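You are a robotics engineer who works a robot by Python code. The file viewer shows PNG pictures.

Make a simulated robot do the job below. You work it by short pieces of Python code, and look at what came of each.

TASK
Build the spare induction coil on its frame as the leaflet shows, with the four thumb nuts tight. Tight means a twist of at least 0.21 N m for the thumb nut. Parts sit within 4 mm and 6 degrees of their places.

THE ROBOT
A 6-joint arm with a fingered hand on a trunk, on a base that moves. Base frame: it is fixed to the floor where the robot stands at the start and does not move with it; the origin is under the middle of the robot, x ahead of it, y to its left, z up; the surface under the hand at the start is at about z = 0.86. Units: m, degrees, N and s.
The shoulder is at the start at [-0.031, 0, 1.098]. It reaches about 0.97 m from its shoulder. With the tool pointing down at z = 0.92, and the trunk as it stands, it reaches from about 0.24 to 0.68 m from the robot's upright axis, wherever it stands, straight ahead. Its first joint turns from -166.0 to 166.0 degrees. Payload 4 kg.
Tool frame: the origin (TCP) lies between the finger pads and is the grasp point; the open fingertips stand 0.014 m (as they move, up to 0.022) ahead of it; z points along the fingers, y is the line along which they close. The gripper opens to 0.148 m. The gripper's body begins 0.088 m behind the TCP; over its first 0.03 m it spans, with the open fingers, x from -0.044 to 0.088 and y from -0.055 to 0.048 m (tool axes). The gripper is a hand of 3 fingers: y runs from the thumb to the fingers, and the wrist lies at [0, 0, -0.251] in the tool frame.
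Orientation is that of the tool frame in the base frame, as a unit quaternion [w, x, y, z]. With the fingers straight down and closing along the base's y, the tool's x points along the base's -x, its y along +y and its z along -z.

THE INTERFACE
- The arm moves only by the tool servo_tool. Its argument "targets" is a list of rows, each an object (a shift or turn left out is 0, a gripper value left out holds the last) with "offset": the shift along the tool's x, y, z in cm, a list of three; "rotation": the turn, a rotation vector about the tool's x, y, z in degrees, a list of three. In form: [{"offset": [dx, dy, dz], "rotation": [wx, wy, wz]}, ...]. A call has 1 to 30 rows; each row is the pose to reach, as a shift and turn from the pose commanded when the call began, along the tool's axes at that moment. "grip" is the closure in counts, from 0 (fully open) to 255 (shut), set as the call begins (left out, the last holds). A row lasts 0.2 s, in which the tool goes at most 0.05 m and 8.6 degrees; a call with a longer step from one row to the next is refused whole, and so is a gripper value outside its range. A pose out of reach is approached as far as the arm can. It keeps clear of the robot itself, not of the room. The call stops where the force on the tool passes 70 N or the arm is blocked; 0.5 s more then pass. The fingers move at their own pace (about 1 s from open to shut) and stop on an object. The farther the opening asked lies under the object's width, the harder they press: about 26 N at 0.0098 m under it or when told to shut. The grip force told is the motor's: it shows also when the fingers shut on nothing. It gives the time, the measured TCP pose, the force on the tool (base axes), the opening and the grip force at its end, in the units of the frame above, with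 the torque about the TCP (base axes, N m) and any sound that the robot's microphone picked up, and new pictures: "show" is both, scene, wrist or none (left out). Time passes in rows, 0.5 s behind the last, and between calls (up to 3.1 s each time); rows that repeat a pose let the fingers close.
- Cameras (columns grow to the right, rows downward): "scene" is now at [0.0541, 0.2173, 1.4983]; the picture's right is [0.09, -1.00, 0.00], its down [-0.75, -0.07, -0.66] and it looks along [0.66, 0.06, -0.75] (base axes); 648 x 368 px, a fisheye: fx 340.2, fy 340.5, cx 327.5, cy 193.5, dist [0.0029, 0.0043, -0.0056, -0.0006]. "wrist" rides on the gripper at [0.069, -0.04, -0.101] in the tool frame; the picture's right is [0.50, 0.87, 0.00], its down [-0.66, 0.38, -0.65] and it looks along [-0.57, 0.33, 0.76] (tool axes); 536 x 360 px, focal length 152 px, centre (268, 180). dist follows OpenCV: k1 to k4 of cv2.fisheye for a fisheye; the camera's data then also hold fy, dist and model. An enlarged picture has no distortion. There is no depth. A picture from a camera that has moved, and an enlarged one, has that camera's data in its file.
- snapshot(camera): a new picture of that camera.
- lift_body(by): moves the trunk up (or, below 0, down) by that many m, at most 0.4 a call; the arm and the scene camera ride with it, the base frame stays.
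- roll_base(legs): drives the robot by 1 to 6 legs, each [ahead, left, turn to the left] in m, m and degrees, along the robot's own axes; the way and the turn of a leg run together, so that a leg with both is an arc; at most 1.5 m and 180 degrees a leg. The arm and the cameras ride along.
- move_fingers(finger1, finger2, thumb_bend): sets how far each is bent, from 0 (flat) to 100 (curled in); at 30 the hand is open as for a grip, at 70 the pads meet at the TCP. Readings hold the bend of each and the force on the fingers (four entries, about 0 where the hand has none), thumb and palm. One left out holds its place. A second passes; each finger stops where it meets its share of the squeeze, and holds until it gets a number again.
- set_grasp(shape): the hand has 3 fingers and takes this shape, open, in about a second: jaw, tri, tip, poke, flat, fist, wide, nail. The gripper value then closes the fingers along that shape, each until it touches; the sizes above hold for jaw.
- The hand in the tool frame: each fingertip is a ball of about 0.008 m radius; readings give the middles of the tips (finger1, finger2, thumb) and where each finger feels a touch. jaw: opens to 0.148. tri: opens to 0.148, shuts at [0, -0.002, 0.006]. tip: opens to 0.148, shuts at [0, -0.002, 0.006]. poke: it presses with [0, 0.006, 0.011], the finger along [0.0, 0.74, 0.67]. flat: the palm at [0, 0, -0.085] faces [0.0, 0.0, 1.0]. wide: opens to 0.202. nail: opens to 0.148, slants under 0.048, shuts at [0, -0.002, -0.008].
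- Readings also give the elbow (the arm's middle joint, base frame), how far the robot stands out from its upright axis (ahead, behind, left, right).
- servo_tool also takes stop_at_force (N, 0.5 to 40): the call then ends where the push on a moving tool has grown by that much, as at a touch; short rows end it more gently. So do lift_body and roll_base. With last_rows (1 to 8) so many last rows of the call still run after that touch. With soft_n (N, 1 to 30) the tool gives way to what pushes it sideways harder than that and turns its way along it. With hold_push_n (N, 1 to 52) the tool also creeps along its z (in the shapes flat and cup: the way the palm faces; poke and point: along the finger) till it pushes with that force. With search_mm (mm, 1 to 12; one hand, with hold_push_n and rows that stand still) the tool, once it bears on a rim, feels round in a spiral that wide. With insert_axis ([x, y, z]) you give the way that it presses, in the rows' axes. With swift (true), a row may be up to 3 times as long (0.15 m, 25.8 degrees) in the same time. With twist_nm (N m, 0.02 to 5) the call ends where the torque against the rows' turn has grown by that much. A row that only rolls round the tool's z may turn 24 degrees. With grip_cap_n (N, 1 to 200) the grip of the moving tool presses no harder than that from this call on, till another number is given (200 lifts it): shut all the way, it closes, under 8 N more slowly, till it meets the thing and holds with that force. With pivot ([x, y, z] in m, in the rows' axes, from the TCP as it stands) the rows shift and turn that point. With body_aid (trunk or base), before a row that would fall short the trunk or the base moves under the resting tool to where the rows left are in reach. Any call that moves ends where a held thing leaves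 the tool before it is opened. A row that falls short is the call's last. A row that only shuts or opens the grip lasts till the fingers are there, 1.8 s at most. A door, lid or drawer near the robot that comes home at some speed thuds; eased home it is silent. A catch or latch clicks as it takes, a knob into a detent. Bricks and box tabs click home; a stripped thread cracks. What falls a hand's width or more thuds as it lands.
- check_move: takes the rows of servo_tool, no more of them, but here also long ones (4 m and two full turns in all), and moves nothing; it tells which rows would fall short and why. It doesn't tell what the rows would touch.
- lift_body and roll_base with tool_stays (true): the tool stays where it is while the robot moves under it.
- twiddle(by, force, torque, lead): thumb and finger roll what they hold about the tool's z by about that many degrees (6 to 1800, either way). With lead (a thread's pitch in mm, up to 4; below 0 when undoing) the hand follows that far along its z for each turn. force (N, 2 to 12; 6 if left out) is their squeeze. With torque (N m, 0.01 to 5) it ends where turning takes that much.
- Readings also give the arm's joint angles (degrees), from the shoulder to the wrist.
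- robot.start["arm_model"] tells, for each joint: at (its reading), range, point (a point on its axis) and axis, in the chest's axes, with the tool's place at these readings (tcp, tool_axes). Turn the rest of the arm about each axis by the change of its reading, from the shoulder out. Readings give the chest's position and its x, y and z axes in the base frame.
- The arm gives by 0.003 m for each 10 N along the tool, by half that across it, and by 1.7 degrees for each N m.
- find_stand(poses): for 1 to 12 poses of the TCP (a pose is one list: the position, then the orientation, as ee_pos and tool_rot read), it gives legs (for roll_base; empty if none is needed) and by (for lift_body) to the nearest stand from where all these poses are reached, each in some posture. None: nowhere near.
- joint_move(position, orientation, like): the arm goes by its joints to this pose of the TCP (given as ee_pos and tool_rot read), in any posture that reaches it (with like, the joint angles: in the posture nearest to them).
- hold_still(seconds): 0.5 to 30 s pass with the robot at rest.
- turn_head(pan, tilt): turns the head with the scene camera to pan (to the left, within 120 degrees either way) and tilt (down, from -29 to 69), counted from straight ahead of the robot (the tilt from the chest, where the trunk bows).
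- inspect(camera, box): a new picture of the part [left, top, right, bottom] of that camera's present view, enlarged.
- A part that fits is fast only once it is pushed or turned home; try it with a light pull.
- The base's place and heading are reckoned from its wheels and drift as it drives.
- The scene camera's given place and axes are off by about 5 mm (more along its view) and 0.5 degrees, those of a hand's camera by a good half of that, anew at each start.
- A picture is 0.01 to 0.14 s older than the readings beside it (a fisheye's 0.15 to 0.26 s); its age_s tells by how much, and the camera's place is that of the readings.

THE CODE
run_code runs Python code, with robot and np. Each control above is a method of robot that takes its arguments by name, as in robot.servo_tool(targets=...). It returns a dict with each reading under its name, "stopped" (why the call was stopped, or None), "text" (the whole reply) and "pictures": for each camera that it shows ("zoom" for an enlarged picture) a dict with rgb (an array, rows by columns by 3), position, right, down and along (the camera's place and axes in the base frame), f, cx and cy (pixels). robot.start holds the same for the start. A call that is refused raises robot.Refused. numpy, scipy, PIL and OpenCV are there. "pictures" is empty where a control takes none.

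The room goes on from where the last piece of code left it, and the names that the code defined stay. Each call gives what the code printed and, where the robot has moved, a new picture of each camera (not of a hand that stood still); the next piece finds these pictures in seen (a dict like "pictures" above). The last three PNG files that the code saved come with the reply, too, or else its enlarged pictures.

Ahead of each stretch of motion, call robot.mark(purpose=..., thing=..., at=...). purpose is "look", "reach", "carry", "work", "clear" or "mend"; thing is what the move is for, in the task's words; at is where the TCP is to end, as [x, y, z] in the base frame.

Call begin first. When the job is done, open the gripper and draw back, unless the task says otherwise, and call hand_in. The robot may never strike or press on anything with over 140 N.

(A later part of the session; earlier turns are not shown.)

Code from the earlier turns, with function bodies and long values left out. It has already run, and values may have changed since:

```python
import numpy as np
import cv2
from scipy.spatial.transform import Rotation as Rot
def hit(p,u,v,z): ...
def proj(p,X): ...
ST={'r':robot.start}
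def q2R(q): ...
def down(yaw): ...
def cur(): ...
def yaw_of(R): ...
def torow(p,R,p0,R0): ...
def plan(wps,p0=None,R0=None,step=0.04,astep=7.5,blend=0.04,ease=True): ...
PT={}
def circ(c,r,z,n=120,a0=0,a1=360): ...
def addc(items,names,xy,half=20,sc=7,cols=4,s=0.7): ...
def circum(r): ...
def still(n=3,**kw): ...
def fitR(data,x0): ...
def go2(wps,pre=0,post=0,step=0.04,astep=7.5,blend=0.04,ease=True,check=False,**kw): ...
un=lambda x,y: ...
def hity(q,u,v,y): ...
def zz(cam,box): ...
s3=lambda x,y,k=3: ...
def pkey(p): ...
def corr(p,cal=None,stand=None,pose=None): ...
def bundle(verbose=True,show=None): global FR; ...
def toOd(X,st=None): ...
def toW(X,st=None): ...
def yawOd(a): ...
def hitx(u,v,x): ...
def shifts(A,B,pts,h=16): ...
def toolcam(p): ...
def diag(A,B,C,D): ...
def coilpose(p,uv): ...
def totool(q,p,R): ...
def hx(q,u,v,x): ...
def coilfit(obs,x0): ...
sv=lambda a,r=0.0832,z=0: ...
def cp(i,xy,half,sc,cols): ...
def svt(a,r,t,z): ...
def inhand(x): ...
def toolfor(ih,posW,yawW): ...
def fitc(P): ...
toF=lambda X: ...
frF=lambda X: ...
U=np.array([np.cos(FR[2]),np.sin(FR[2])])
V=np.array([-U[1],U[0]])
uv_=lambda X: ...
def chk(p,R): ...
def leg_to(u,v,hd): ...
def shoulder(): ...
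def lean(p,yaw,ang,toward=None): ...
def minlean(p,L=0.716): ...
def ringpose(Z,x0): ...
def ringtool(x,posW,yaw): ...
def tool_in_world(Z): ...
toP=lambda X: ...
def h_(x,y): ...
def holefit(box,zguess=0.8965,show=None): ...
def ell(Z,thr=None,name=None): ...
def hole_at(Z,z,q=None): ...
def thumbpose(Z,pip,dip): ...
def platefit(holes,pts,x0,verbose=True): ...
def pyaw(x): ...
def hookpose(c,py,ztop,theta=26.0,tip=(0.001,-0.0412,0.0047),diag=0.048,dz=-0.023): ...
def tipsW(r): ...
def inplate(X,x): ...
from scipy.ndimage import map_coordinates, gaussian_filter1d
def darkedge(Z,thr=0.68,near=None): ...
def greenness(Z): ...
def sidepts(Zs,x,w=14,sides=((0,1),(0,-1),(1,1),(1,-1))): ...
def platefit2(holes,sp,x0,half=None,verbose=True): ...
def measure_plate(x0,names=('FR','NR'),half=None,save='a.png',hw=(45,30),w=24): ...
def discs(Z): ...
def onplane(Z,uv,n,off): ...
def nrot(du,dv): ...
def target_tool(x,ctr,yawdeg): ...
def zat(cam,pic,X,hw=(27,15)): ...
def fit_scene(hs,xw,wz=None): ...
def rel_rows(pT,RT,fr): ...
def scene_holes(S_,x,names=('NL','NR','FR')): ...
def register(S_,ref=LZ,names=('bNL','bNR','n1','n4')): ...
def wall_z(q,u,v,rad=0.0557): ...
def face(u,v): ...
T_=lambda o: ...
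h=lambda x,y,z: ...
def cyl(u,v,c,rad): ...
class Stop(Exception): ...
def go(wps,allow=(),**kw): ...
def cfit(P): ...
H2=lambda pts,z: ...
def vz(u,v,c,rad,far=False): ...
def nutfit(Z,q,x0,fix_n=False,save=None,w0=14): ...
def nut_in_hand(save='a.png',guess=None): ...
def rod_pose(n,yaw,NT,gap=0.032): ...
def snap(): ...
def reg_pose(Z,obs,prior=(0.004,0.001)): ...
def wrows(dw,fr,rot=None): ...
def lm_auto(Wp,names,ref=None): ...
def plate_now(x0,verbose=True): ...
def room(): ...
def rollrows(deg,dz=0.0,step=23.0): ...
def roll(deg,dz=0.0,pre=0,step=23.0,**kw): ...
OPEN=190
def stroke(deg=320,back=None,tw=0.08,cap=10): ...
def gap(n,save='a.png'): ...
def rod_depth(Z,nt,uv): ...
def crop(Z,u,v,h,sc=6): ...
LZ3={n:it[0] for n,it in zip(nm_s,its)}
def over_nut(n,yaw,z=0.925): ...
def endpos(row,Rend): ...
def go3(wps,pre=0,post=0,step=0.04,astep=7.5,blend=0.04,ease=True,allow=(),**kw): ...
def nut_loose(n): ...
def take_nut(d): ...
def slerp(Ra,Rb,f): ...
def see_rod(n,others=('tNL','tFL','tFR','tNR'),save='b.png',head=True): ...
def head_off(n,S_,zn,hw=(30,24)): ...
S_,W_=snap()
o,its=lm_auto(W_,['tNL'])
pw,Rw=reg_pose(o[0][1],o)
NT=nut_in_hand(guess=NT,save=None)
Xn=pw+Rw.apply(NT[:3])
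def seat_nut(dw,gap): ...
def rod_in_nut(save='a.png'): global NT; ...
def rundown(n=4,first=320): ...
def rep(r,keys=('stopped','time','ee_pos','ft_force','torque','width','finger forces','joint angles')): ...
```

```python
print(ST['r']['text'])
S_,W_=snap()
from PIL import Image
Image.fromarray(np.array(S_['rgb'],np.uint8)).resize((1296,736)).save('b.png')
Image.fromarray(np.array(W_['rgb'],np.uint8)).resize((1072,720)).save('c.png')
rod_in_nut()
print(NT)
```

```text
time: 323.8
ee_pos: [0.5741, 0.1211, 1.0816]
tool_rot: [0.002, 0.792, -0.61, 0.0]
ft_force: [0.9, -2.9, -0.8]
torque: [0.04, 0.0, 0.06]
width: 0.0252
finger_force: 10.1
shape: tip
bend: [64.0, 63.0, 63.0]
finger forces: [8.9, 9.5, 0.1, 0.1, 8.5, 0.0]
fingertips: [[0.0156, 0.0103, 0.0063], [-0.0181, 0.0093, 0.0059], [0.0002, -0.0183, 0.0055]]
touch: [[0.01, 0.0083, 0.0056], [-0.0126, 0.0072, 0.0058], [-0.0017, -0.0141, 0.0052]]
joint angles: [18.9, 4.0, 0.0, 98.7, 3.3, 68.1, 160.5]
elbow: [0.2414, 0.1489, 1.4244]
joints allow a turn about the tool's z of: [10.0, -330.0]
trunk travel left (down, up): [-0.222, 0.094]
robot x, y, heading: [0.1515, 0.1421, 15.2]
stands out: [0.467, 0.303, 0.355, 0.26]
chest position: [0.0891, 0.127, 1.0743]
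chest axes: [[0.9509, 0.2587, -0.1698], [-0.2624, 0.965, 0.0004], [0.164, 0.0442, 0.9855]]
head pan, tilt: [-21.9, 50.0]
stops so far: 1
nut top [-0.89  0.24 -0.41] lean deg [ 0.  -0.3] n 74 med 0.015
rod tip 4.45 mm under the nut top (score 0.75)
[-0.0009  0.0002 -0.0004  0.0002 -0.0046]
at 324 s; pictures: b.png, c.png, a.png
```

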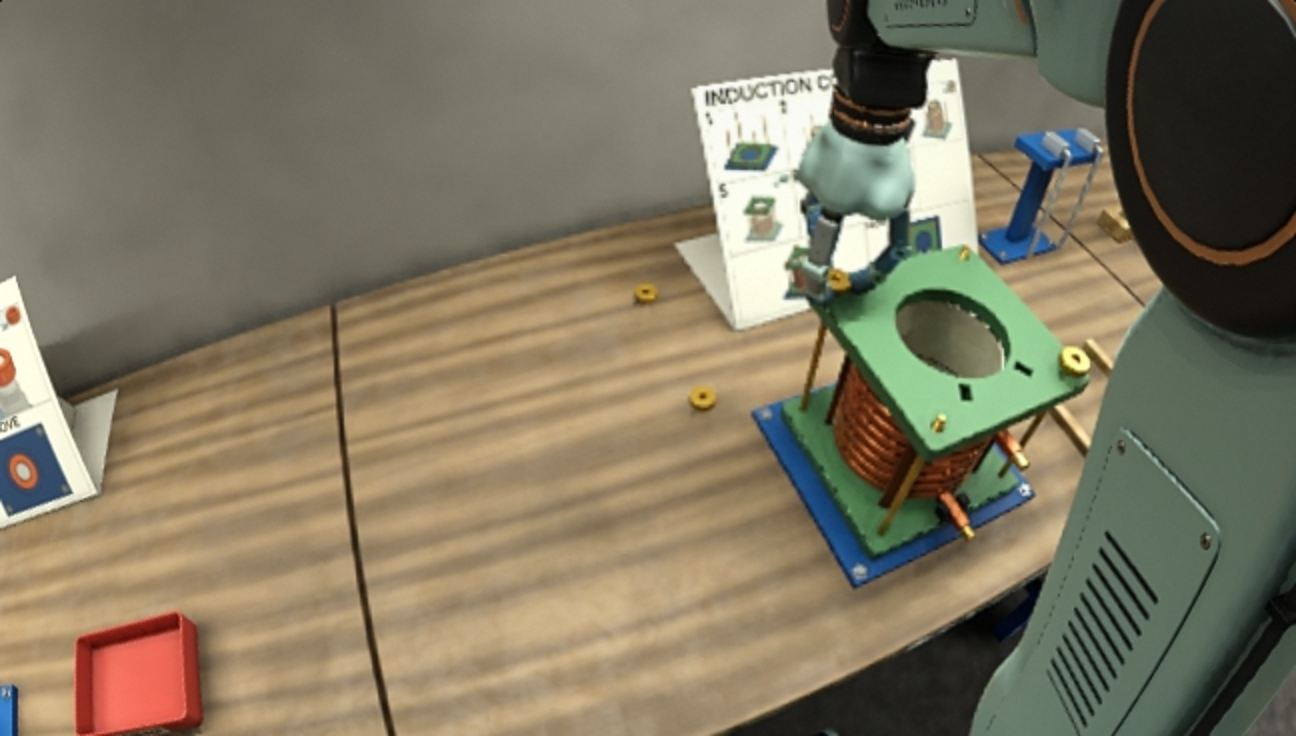

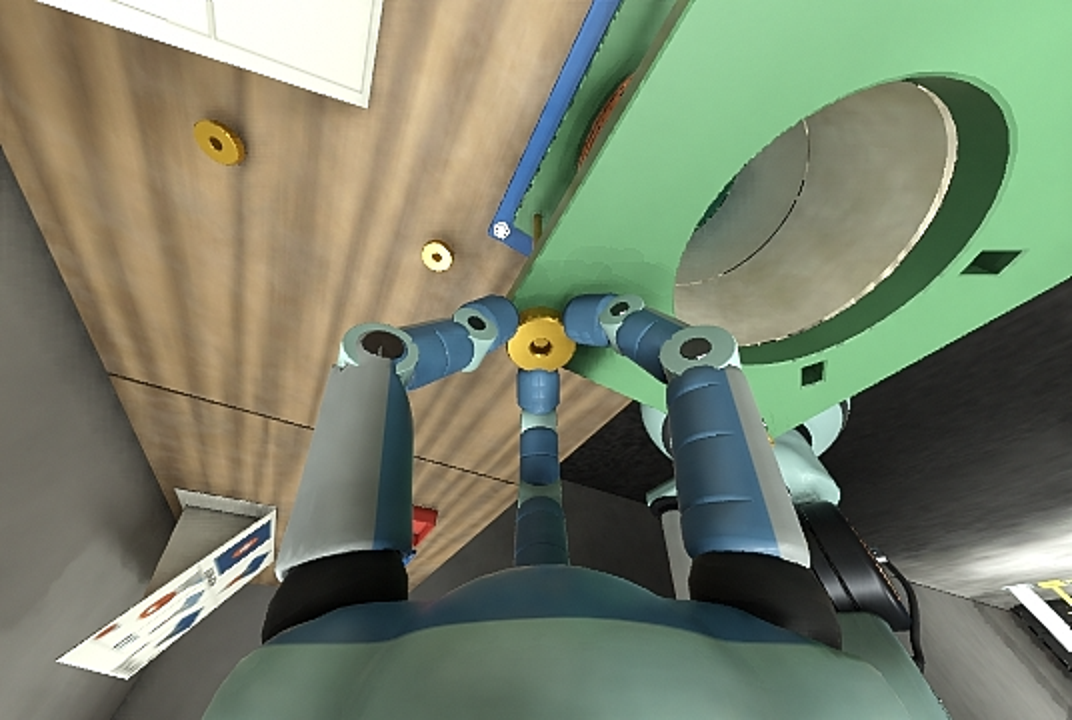

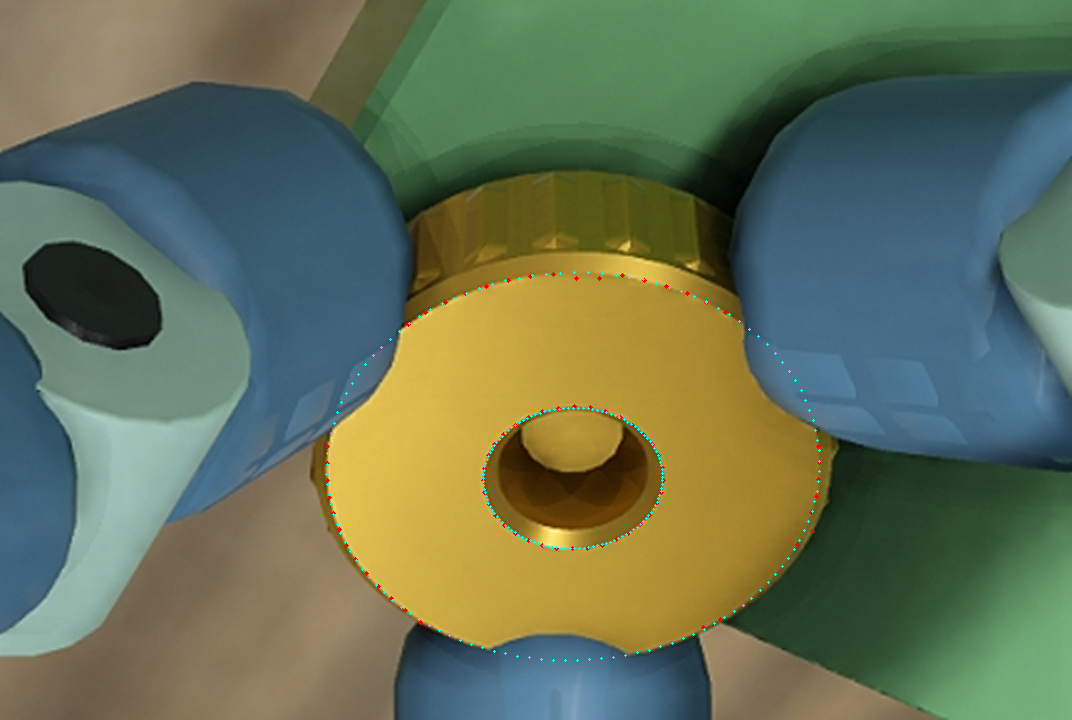

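```python
def tighten(fast,slow,tw=0.3,cap=22,back=320,sstep=6.0):
    if back:
        r=roll(-back,pre=1,grip=OPEN)
        if r['stopped']: raise Stop(r['stopped'])
    r=still(1,grip=255,grip_cap_n=cap)
    if r['stopped']: raise Stop(r['stopped'])
    angs=[]
    if fast>0:
        n=int(np.ceil(fast/22.5+0.4));w=np.ones(n);w[0]=0.6;angs=list(np.cumsum(w)/w.sum()*fast)
    a=fast
    while a<fast+slow-1e-6 and len(angs)<30:
        a=min(a+sstep,fast+slow);angs.append(a)
    rows=[{'rotation':[0,0,float(a)],'offset':[0,0,float(0.125*a/360)]} for a in angs]
    return rep(robot.servo_tool(targets=rows,twist_nm=tw))
robot.mark(purpose='work',thing='thumb nut',at=[0.5741,0.1211,1.0805])
r=tighten(215,105)
print(r['text'])
rod_in_nut()
```

```text
None | 328.1 | [0.5755, 0.1224, 1.0823] | [0.3, 0.6, 0.6] | [-0.02, 0.02, 0.01] | 0.0393 | [0.0, 0.0, 0.0, 0.0, 0.1, 0.1] | [19.0, 3.9, 0.0, 98.7, 3.5, 68.2, -160.2] | yaw 65.3
None | 329.2 | [0.5758, 0.1224, 1.082] | [0.4, -0.7, -0.4] | [-0.01, -0.03, 0.02] | 0.0249 | [11.8, 11.9, 0.0, 0.0, 12.6, 0.0] | [19.0, 3.9, 0.0, 98.8, 3.5, 68.1, -160.0] | yaw 65.1 | mean force: [0.45, 0.11, -0.2]
None | 336.8 | [0.5754, 0.122, 1.0806] | [3.3, -1.1, 0.2] | [0.02, -0.03, 0.34] | 0.0257 | [19.4, 23.4, 0.0, 0.0, 18.0, 0.0] | [19.1, 4.0, 0.0, 98.8, 3.6, 68.0, 159.2] | yaw 105.8
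time: 336.8
ee_pos: [0.5754, 0.122, 1.0806]
tool_rot: [-0.002, 0.798, -0.603, -0.001]
ft_force: [3.3, -1.1, 0.2]
torque: [0.02, -0.03, 0.34]
width: 0.0257
finger_force: 22.2
shape: tip
bend: [65.0, 64.0, 63.0]
finger forces: [19.4, 23.4, 0.0, 0.0, 18.0, 0.0]
fingertips: [[0.0163, 0.0088, 0.005], [-0.017, 0.0103, 0.0048], [-0.0005, -0.0184, 0.0051]]
touch: [[0.0117, 0.008, 0.0044], [-0.0133, 0.0082, 0.0049], [-0.0011, -0.0136, 0.0045]]
joint angles: [19.1, 4.0, 0.0, 98.8, 3.6, 68.0, 159.2]
elbow: [0.2417, 0.1468, 1.4247]
joints allow a turn about the tool's z of: [10.0, -330.0]
trunk travel left (down, up): [-0.222, 0.094]
robot x, y, heading: [0.1516, 0.1421, 15.2]
stands out: [0.466, 0.303, 0.355, 0.26]
chest position: [0.0893, 0.1273, 1.0744]
chest axes: [[0.9509, 0.2587, -0.1701], [-0.2625, 0.9649, 0.0001], [0.1641, 0.0445, 0.9854]]
head pan, tilt: [-21.9, 50.0]
stops so far: 1
nut top [-1.1   0.13 -0.38] lean deg [-0.2  0. ] n 72 med 0.008
rod tip 3.60 mm under the nut top (score 0.78)
at 337 s; pictures: scene, wrist, a.png
```

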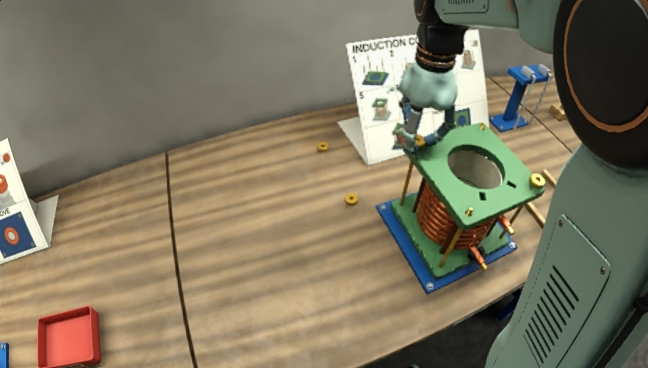

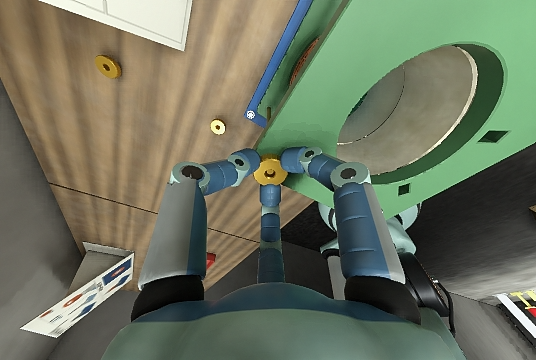

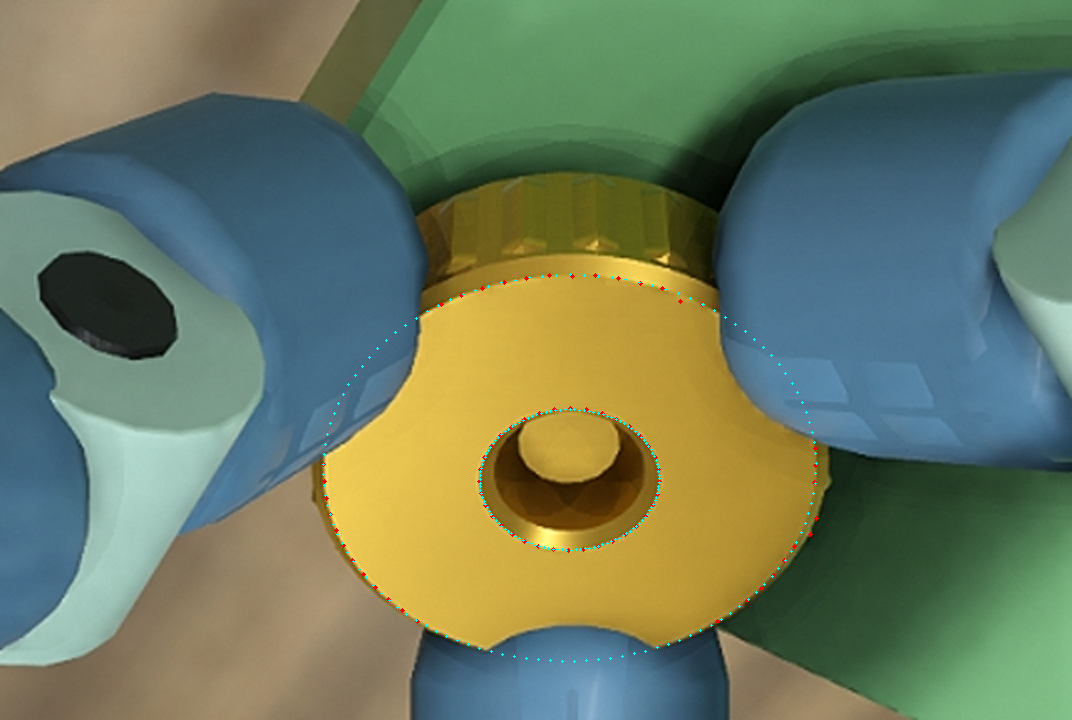

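```python
W3=lambda u,v,z: toOd(np.r_[u*U+v*V,z])
p,R=cur()
robot.mark(purpose='clear',thing='thumb nut',at=[float(p[0]),float(p[1]),float(p[2]+0.03)])
r=rep(robot.servo_tool(targets=[{'offset':[0,0,0]},{'offset':[0,0,0]},{'offset':[0,0,-1.2]},{'offset':[0,0,-3.0]}],grip=178))
print(r['stopped'])
Pn,Rn=over_nut('n3',333,0.905)
wps=[(W3(0.66,0.055,1.10),down(yawOd(195))),(W3(0.80,0.062,0.99),down(yawOd(285))),(Pn,Rn)]
p,R=cur()
print(robot.check_move(targets=[torow(a,b,p,R) for a,b in plan(wps,step=0.08,astep=12)])['text'][:600])
```

```text
None | 338.7 | [0.5744, 0.121, 1.1103] | [-0.5, -0.5, -0.5] | [0.0, 0.0, -0.01] | 0.0457 | [0.0, 0.0, 0.0, 0.0, 0.0, 0.0] | [19.3, 2.9, 0.0, 95.2, 3.5, 72.8, 159.8] | yaw 105.3
None
would fall short: row 16, 17, 18, 19, 20 (row 16: joint 6 at its end (1 is at the shoulder); short by 0.012 m and 178.0 degrees; another posture of the arm reaches the last pose; with body_aid the robot looks for a place from which the rows are in reach)
fingertips at the last pose, as now bent (base frame): [[0.784, 0.297, 0.898], [0.83, 0.273, 0.899], [0.786, 0.244, 0.9]]
at 339 s; pictures: scene, wrist
```

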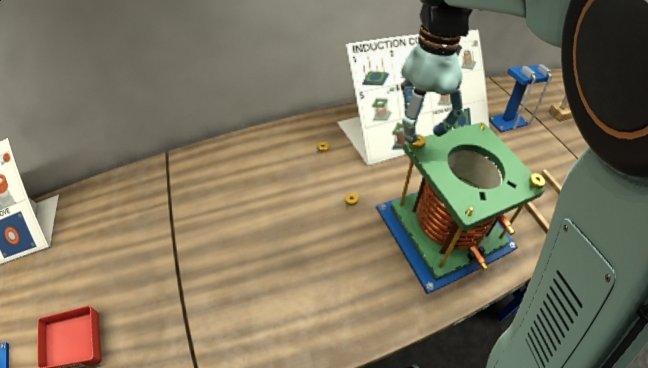

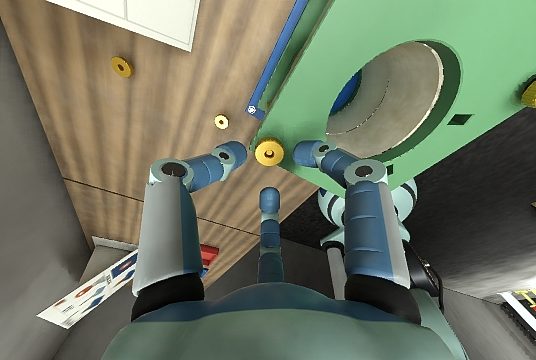

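```python
def torows(pl,p0,R0):
    rows=[];prev=np.zeros(3)
    for p,R in pl:
        row=torow(p,R,p0,R0);rv=np.array(row['rotation']);n=np.linalg.norm(rv)
        if n>1:
            alt=rv*(1-360/n)
            if np.linalg.norm(alt-prev)<np.linalg.norm(rv-prev): rv=alt
        row['rotation']=[float(x) for x in rv];prev=rv;rows.append(row)
    return rows
def go3(wps,pre=0,post=0,step=0.04,astep=7.5,blend=0.04,ease=True,allow=(),dry=False,**kw):
    p0,R0=cur();pl=plan(wps,p0,R0,step,astep,blend,ease)
    e,ok=endpos(torows(pl,p0,R0)[-1],pl[-1][1]);err=pl[-1][0]-e
    if not ok or np.linalg.norm(err)>0.006: print('no trim',ok,err);err=np.zeros(3)
    pl=[(p+err*(i+1)/len(pl),R) for i,(p,R) in enumerate(pl)];pl=[(p0,R0)]*pre+pl+[pl[-1]]*post
    print('trim',(err*1e3).round(1),'rows',len(pl))
    if dry:
        rows=torows(pl,p0,R0);k=int(np.ceil(len(rows)/30));rows=rows[::-1][::k][::-1]
        t=robot.check_move(targets=rows)['text'];print(t[:400]);return 'every row' in t
    while pl:
        n=30 if len(pl)<=30 else int(np.ceil(len(pl)/np.ceil(len(pl)/30)));ch,pl=pl[:n],pl[n:]
        out=rep(robot.servo_tool(targets=torows(ch,p0,R0),**kw));s=out['stopped']
        if s:
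            if any(a in s for a in allow): return out
            raise Stop(s)
        p0,R0=ch[-1]
    return out
if go3(wps,astep=8.3,post=1,dry=True):
    robot.mark(purpose='reach',thing='thumb nut',at=[float(x) for x in Pn[:2]]+[0.8797])
    go3(wps,astep=8.3,post=1)
    d=nut_loose('n3')
```

```text
trim [-0.1 -0.6  0.5] rows 30
every row is in reach
fingertips at the last pose, as now bent (base frame): [[0.784, 0.296, 0.899], [0.83, 0.272, 0.899], [0.785, 0.243, 0.9]]
trim [-0.1 -0.6  0.5] rows 30
None | 344.9 | [0.8004, 0.2711, 0.906] | [0.4, 0.7, 0.5] | [0.0, -0.01, -0.01] | 0.0457 | [0.0, 0.1, 0.0, 0.1, 0.1, 0.0] | [4.0, 53.6, 0.0, 40.9, 0.3, 76.0, -51.4] | yaw -27.7
nut top [797.77 277.79 878.73] lean deg [-0.  0.] n 106 med 0.02
in tool [ 0.9 -0.6 26.9]
at 345 s; pictures: scene, wrist, a.png
```

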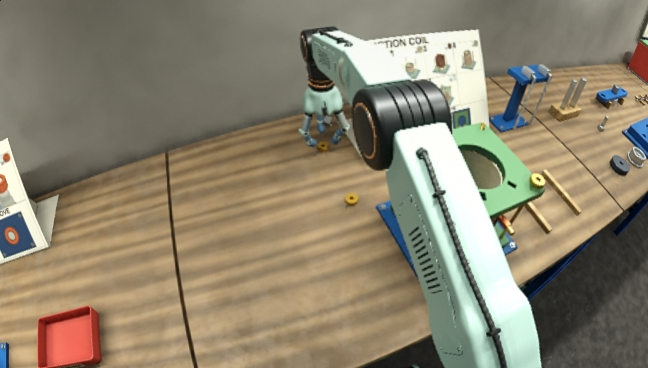

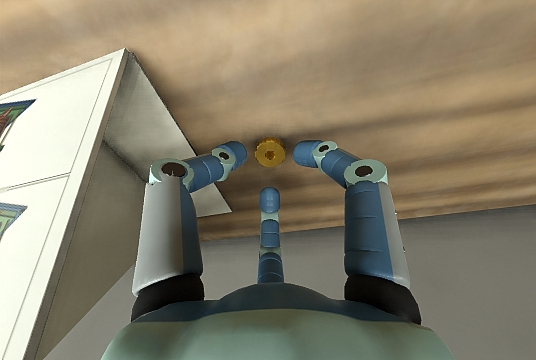

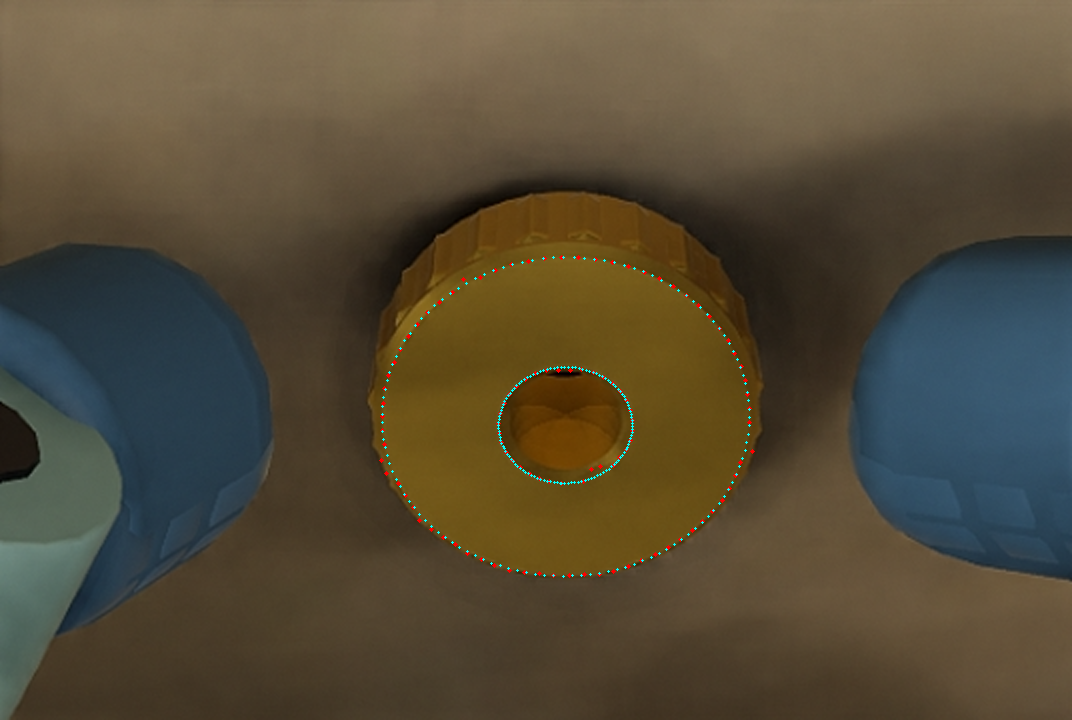

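```python
NT=take_nut(d)
P,R=rod_pose('FR',53,NT)
wps=[(W3(0.815,0.055,0.94),down(yawOd(-27))),(W3(0.69,0.045,1.13),down(yawOd(5))),(W3(0.62,-0.08,1.135),down(yawOd(32))),(P,R)]
if go3(wps,post=1,dry=True):
    robot.mark(purpose='carry',thing='thumb nut',at=[float(P[0]),float(P[1]),1.086])
    go3(wps,post=1)
    NT=nut_in_hand(guess=NT)
    dw=see_rod('FR',head=False)
```

```text
None | 345.9 | [0.8016, 0.2703, 0.8786] | [0.1, 0.8, 0.2] | [0.05, -0.02, 0.0] | 0.0457 | [0.0, 0.0, 0.1, 0.0, 0.0, 0.0] | [4.0, 55.2, 0.0, 41.9, 0.3, 73.3, -51.2] | yaw -27.7
None | 347.2 | [0.8017, 0.2702, 0.8787] | [0.1, -0.1, -1.1] | [0.02, -0.01, 0.03] | 0.0249 | [5.5, 4.2, 0.0, 0.1, 5.4, 0.0] | [4.0, 55.2, 0.0, 41.9, 0.3, 73.3, -51.2] | yaw -27.7 | mean force: [0.05, 0.05, -0.17]
nut top [ 3.57 -3.79 -3.04] lean deg [1.9 4.2] n 73 med 0.05
trim [ 2.4 -0.7  0.7] rows 16
every row is in reach
fingertips at the last pose, as now bent (base frame): [[0.598, -0.038, 1.115], [0.619, -0.012, 1.115], [0.633, -0.044, 1.115]]
trim [ 2.4 -0.7  0.7] rows 16
None | 350.8 | [0.6156, -0.0309, 1.1205] | [-0.1, -0.5, 0.2] | [0.0, -0.01, -0.01] | 0.0243 | [10.2, 7.7, 0.0, 0.0, 9.7, 0.1] | [37.5, 14.6, 0.0, 78.6, 6.2, 79.0, -165.7] | yaw 52.6
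nut top [ 0.49 -1.71  1.38] lean deg [-0.8 -3. ] n 53 med 0.026
tFR 8.0 1.0 69; tNL 8.5 3.0 77; tFL 11.0 17.0 41; tNR 22.0 -3.0 31; 
pose fix [0.73 0.81 0.33] [-3.8  0.7  3.7] res [ 2.9  3.5  2.5  2.4 -6.  -4.  -1.1 -2. ]
wrist: rod - nut bottom (world) [ -1.03  -6.26 -24.35]
at 351 s; pictures: scene, wrist, a.png, b.png
```

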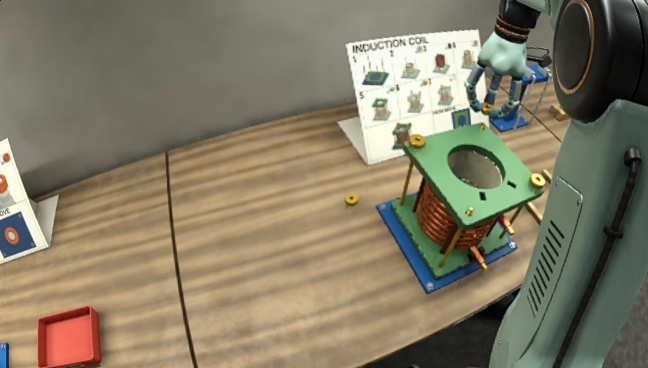

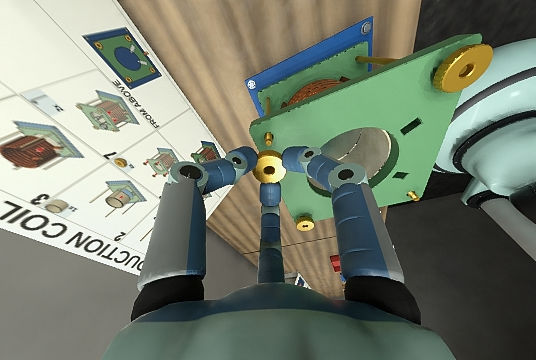

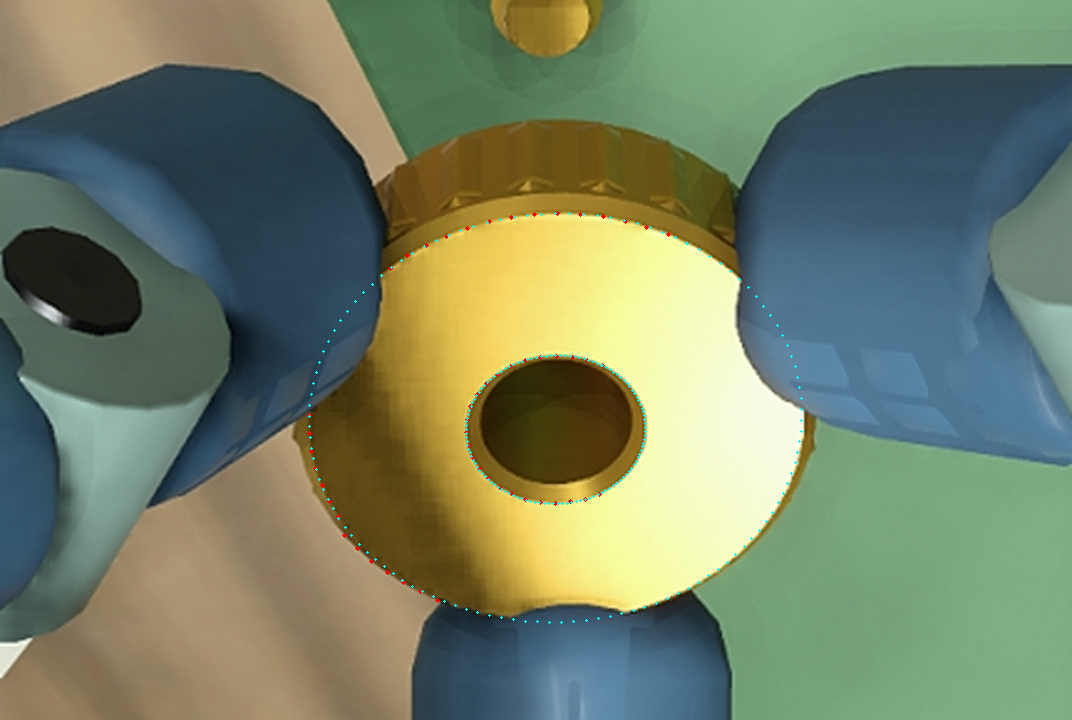

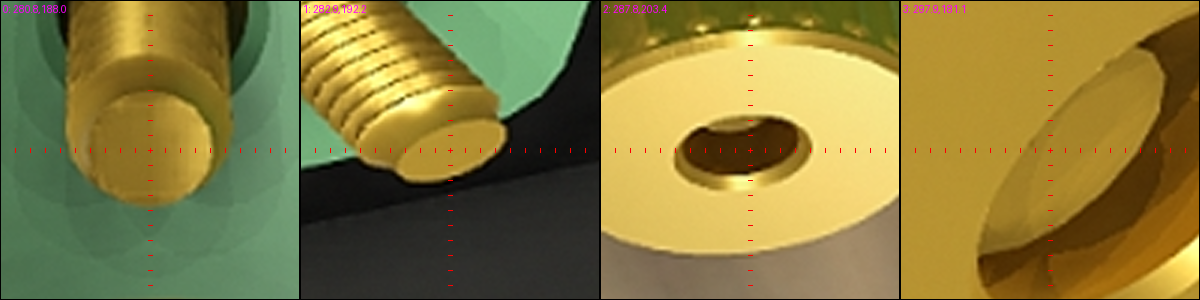

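```python
NT=nut_in_hand(guess=NT)
print(NT)
dw=see_rod('FR',others=('tNL',),head=True)
```

```text
nut top [ 0.46 -1.7   1.44] lean deg [-0.8 -3.1] n 52 med 0.028
[ 0.0005 -0.0017  0.0014 -0.0131 -0.0537]
tFR -2.0 -2.5 65; tNL -1.0 -2.0 79; 
pose fix [ 0.02 -0.13 -0.07] [-0.7 -0.1  0.1] res [-0.1  0.  -0.  -0. ]
wrist: rod - nut bottom (world) [ -0.47  -4.5  -27.44]
nut top [ 617.88  -25.18 1119.03] lean deg [-0. -0.] n 60 med 0.249
head: rod px 554.5454845597742 812.0733549605017 rod - nut top [  2.5   -5.09 -43.42]
at 351 s; pictures: b.png, a.png
```

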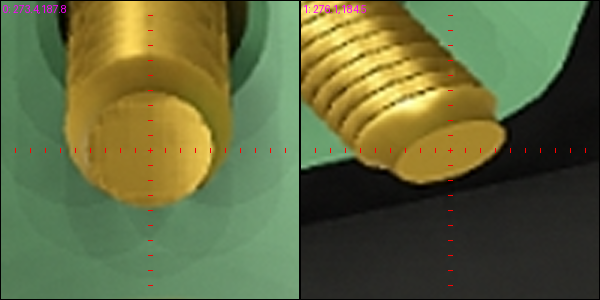

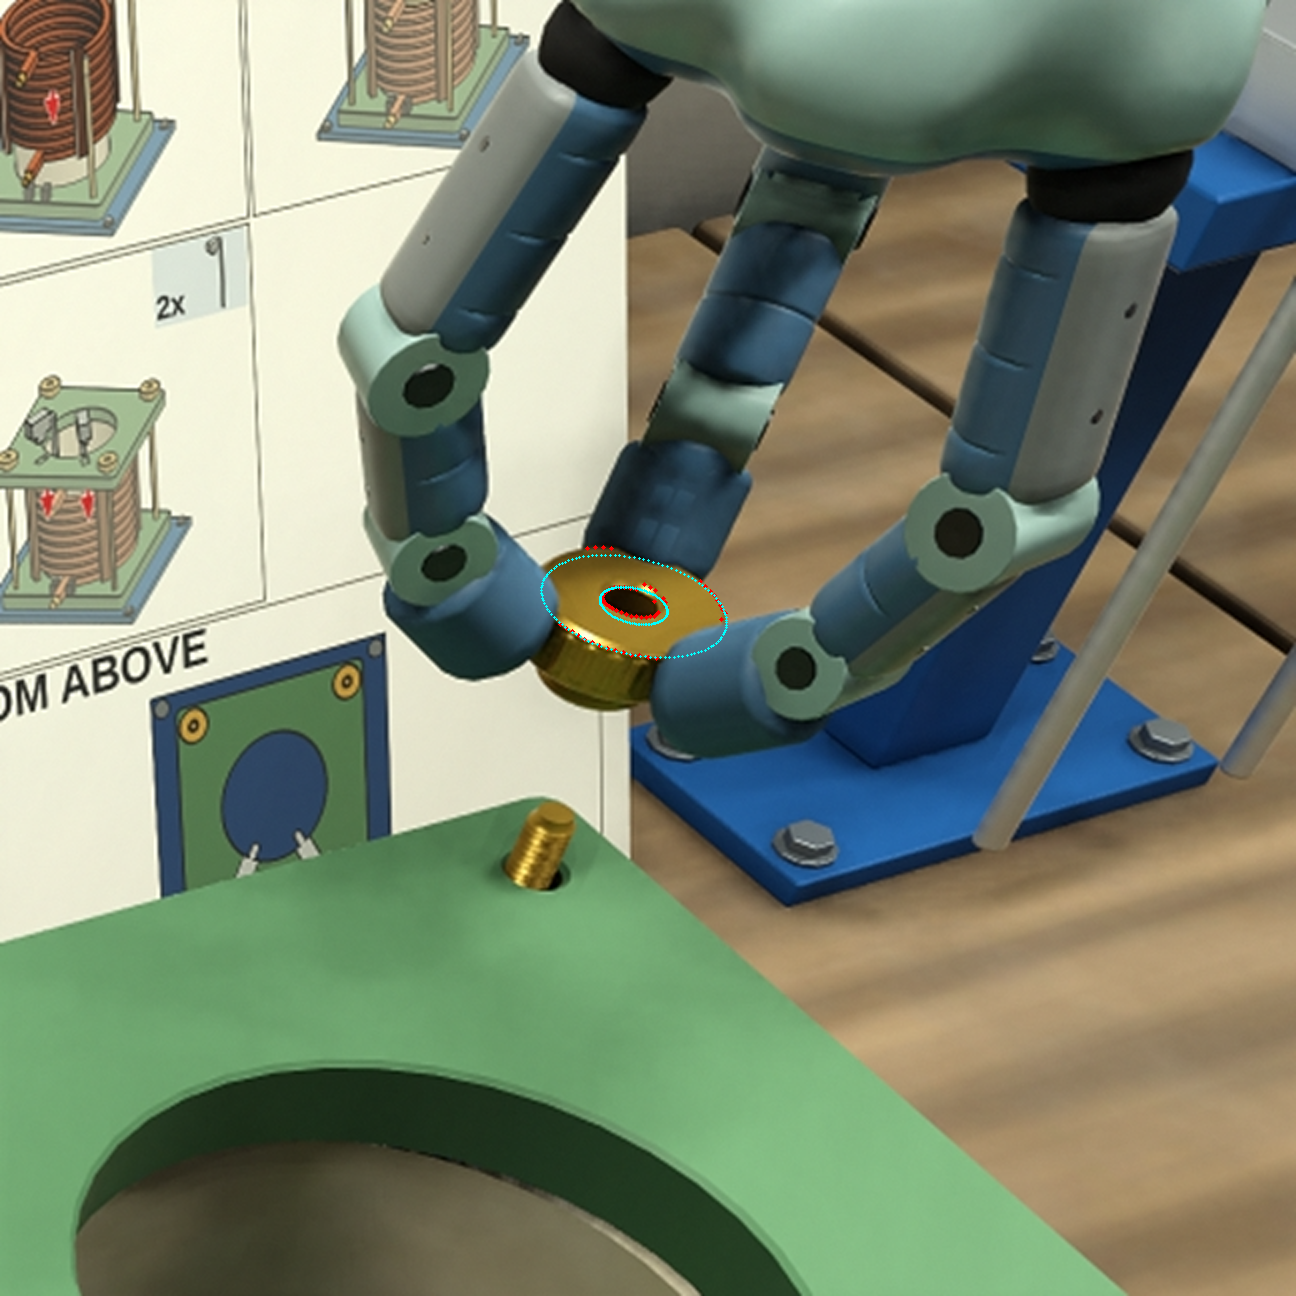

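```python
def seat_nut2(dw,NT):
    p,R=cur();gap=-dw[2]
    lean=np.array([NT[3],NT[4],0]);nb=NT[:3]+Rot.from_rotvec(lean).apply([0,0,0.016])
    rows=[];zs=list(np.arange(0.004,gap+0.0105,0.004))+[gap+0.0105]
    for z in zs:
        f=min(1,z/0.016);dl=Rot.from_rotvec(-lean*f)
        off=R.inv().apply([dw[0]*f,dw[1]*f,-z])+nb-dl.apply(nb)
        rows.append({'offset':[float(a*100) for a in off],'rotation':[float(a) for a in np.degrees(-lean*f)]})
    r=rep(robot.servo_tool(targets=rows,stop_at_force=3));print('sank',round((p[2]-r['ee_pos'][2]-gap)*1e3,1),'mm past the rod tip');return r
r=seat_nut2(dw,NT)
rod_in_nut()
print(r['tool_rot'])
```

```text
stopped in row 10: the force on the tool changed by as much as was asked; the commanded pose now lies on the row's line, as far along as the tool got | 353.5 | [0.6154, -0.0345, 1.0854] | [-0.6, 0.2, 1.0] | [-0.01, 0.03, -0.02] | 0.0248 | [11.4, 8.0, 0.1, 0.0, 10.1, 0.0] | [36.1, 15.4, 0.0, 83.0, 3.3, 73.5, -164.0] | yaw 52.6
sank 7.7 mm past the rod tip
nut top [ 0.73 -1.8   0.79] lean deg [-1.1 -3.1] n 61 med 0.01
rod tip 8.35 mm under the nut top (score 0.16)
[-0.016, -0.443, 0.896, -0.017]
at 354 s; pictures: scene, wrist, a.png
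```

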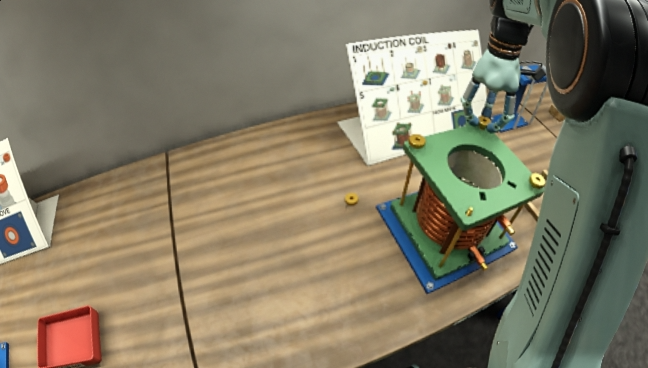

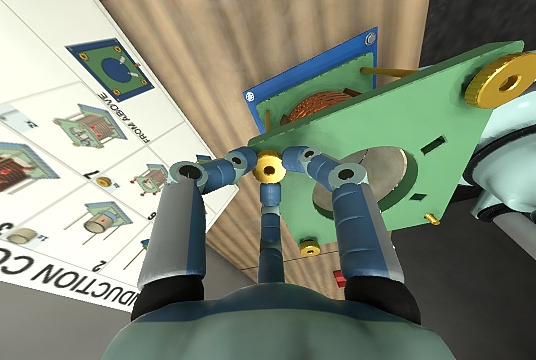

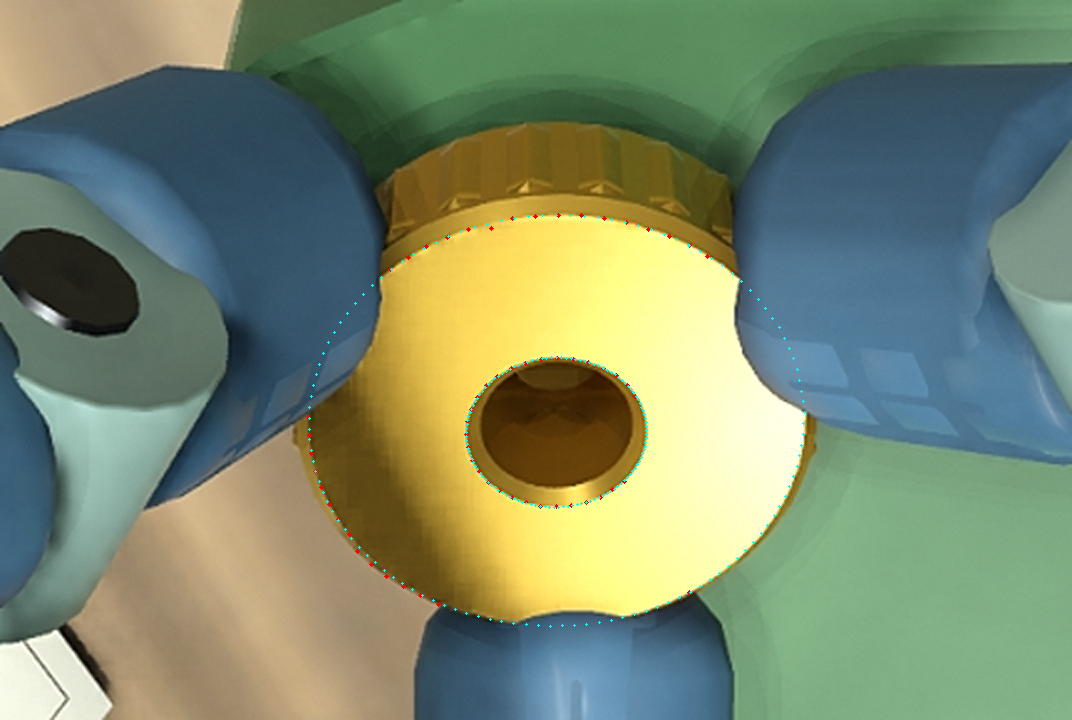

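```python
p,R=cur();Rl=down(yaw_of(R));rv=(R.inv()*Rl).as_rotvec(degrees=True);print(rv)
off=(NT[:3]-np.array([0,0,0.0003]))*100
robot.mark(purpose='work',thing='thumb nut',at=[float(p[0]),float(p[1]),1.0806])
row={'offset':[float(a) for a in off],'rotation':[float(rv[0]),float(rv[1]),2.0]}
r=rep(robot.servo_tool(targets=[{'offset':[0,0,0]},row],grip=OPEN))
if not r['stopped']:
    r=still(1,grip=255,grip_cap_n=10)
    if not r['stopped']:
        r=roll(320,dz=0.00125*320/360,twist_nm=0.1)
        rod_in_nut()
```

```text
[-0.9344 -2.5075  0.0204]
None | 355.0 | [0.6168, -0.0363, 1.0865] | [1.2, -0.3, 0.0] | [-0.01, 0.0, -0.02] | 0.0383 | [0.1, 0.1, 0.1, 0.1, 0.0, 0.0] | [37.4, 15.9, 0.0, 82.5, 5.8, 73.9, -163.7] | yaw 50.3
None | 356.1 | [0.617, -0.0365, 1.0863] | [0.3, -0.7, -0.5] | [-0.01, -0.01, 0.01] | 0.0243 | [8.3, 6.1, 0.0, 0.0, 7.6, 0.0] | [37.4, 15.9, 0.0, 82.5, 5.7, 73.8, -163.7] | yaw 50.4 | mean force: [0.08, -0.34, 0.16]
None | 359.6 | [0.6176, -0.0351, 1.0829] | [0.6, 1.4, 1.1] | [-0.03, 0.03, 0.01] | 0.0232 | [10.5, 8.1, 0.1, 0.1, 10.1, 0.1] | [37.3, 16.1, 0.0, 82.5, 5.9, 73.9, 156.4] | yaw 90.2
nut top [ 2.03 -0.78 -1.28] lean deg [ 2.9 -1.5] n 46 med 0.071
rod tip 9.05 mm under the nut top (score 0.31)
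at 360 s; pictures: scene, wrist, a.png
```

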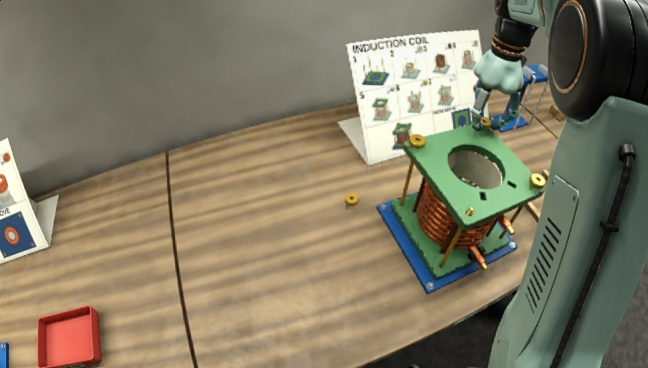

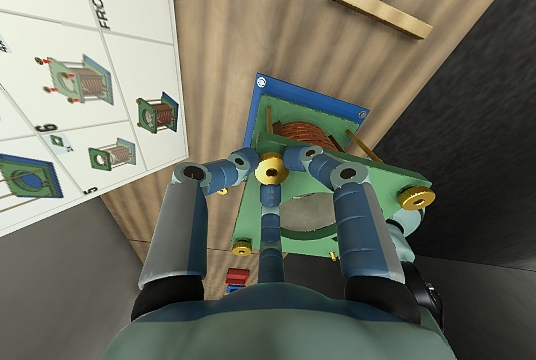

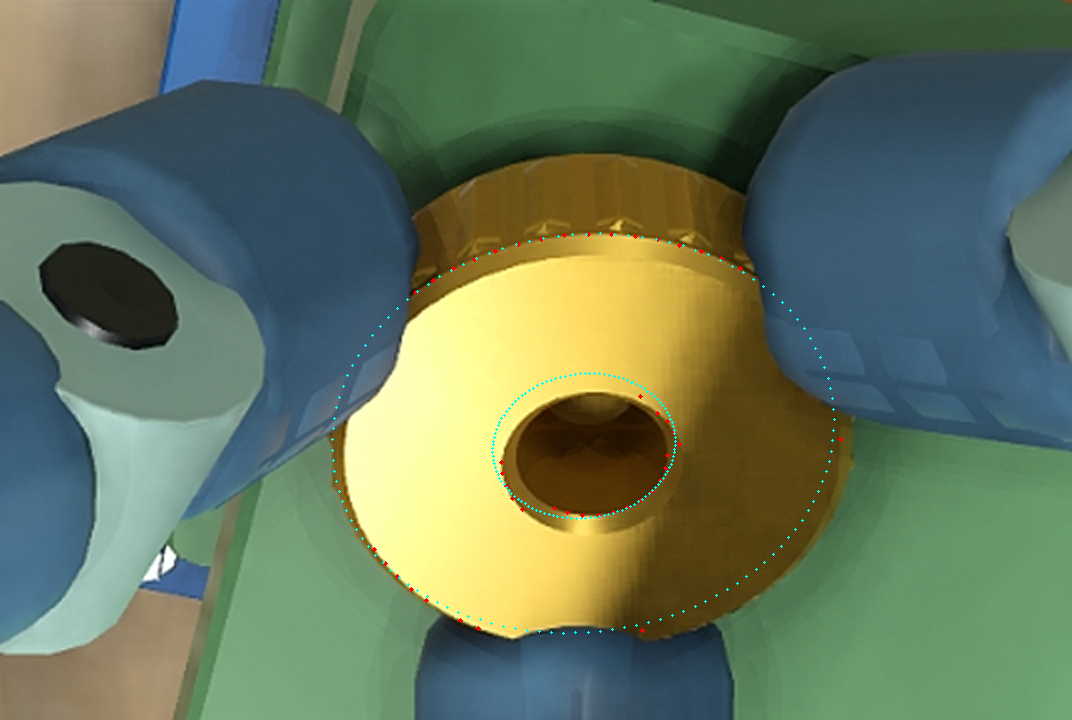

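```python
NT=nut_in_hand();NT=nut_in_hand(guess=np.r_[NT[:3],0,0])
rod_in_nut()
```

```text
nut top [10.45 -4.12 -8.85] lean deg [14.6  0.9] n 27 med 0.103
nut top [ 21.62 -12.55 -26.08] lean deg [8.6 5.7] n 23 med 0.043
nut top [ 17.97  -8.5  -18.08] lean deg [  9.9 -21.9] n 29 med 0.103
rod tip 1.75 mm under the nut top (score 0.32)
at 360 s; pictures: a.png
```

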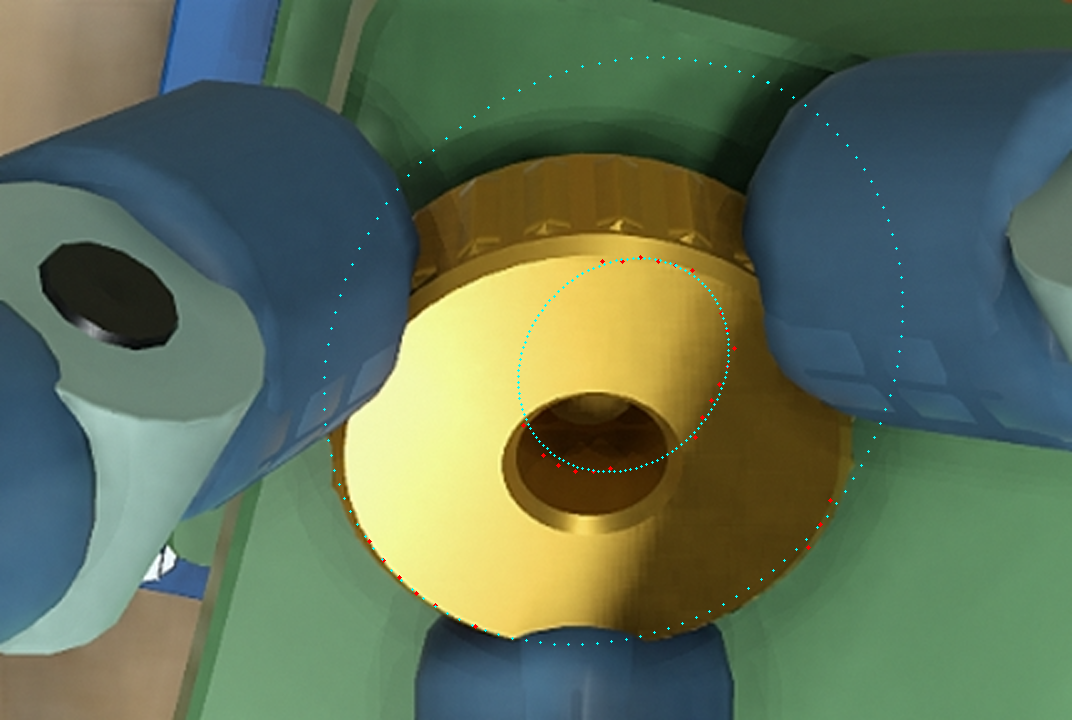

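```python
def nut_guess(Z,t):
    a=cv2.GaussianBlur(np.array(Z['rgb'],np.float32),(0,0),1.0);gx=cv2.Sobel(a,cv2.CV_32F,1,0);gy=cv2.Sobel(a,cv2.CV_32F,0,1);g=np.minimum(np.sqrt((gx**2+gy**2).sum(2)),100)
    best=(-1,None)
    for z in (-0.002,-0.001,0,0.001,0.002):
        for x in np.arange(-0.004,0.0041,0.00025):
            for y in np.arange(-0.004,0.0041,0.00025):
                c=np.array([x,y,z]);uv=proj(t,np.r_[circ(c,0.01417,z,36),circ(c,0.00517,z,30)])
                s=map_coordinates(g,[uv[:,1],uv[:,0]],order=1).mean()
                if s>best[0]: best=(s,c)
    return best[1]
def nut_in_hand(save='a.png',guess=None):
    Z=zz('wrist',[232,142,304,190]);t=toolcam(Z)
    if guess is None: guess=np.r_[nut_guess(Z,t),0,0]
    return nutfit(Z,t,guess,save=save,w0=8)
NT=nut_in_hand()
rod_in_nut()
```

```text
nut top [ 0.66  0.6  -0.51] lean deg [ 0.2 -0.5] n 62 med 0.016
nut top [ 0.64  0.62 -0.49] lean deg [ 0.2 -0.5] n 61 med 0.015
rod tip 7.85 mm under the nut top (score 0.15)
at 360 s; pictures: a.png
```

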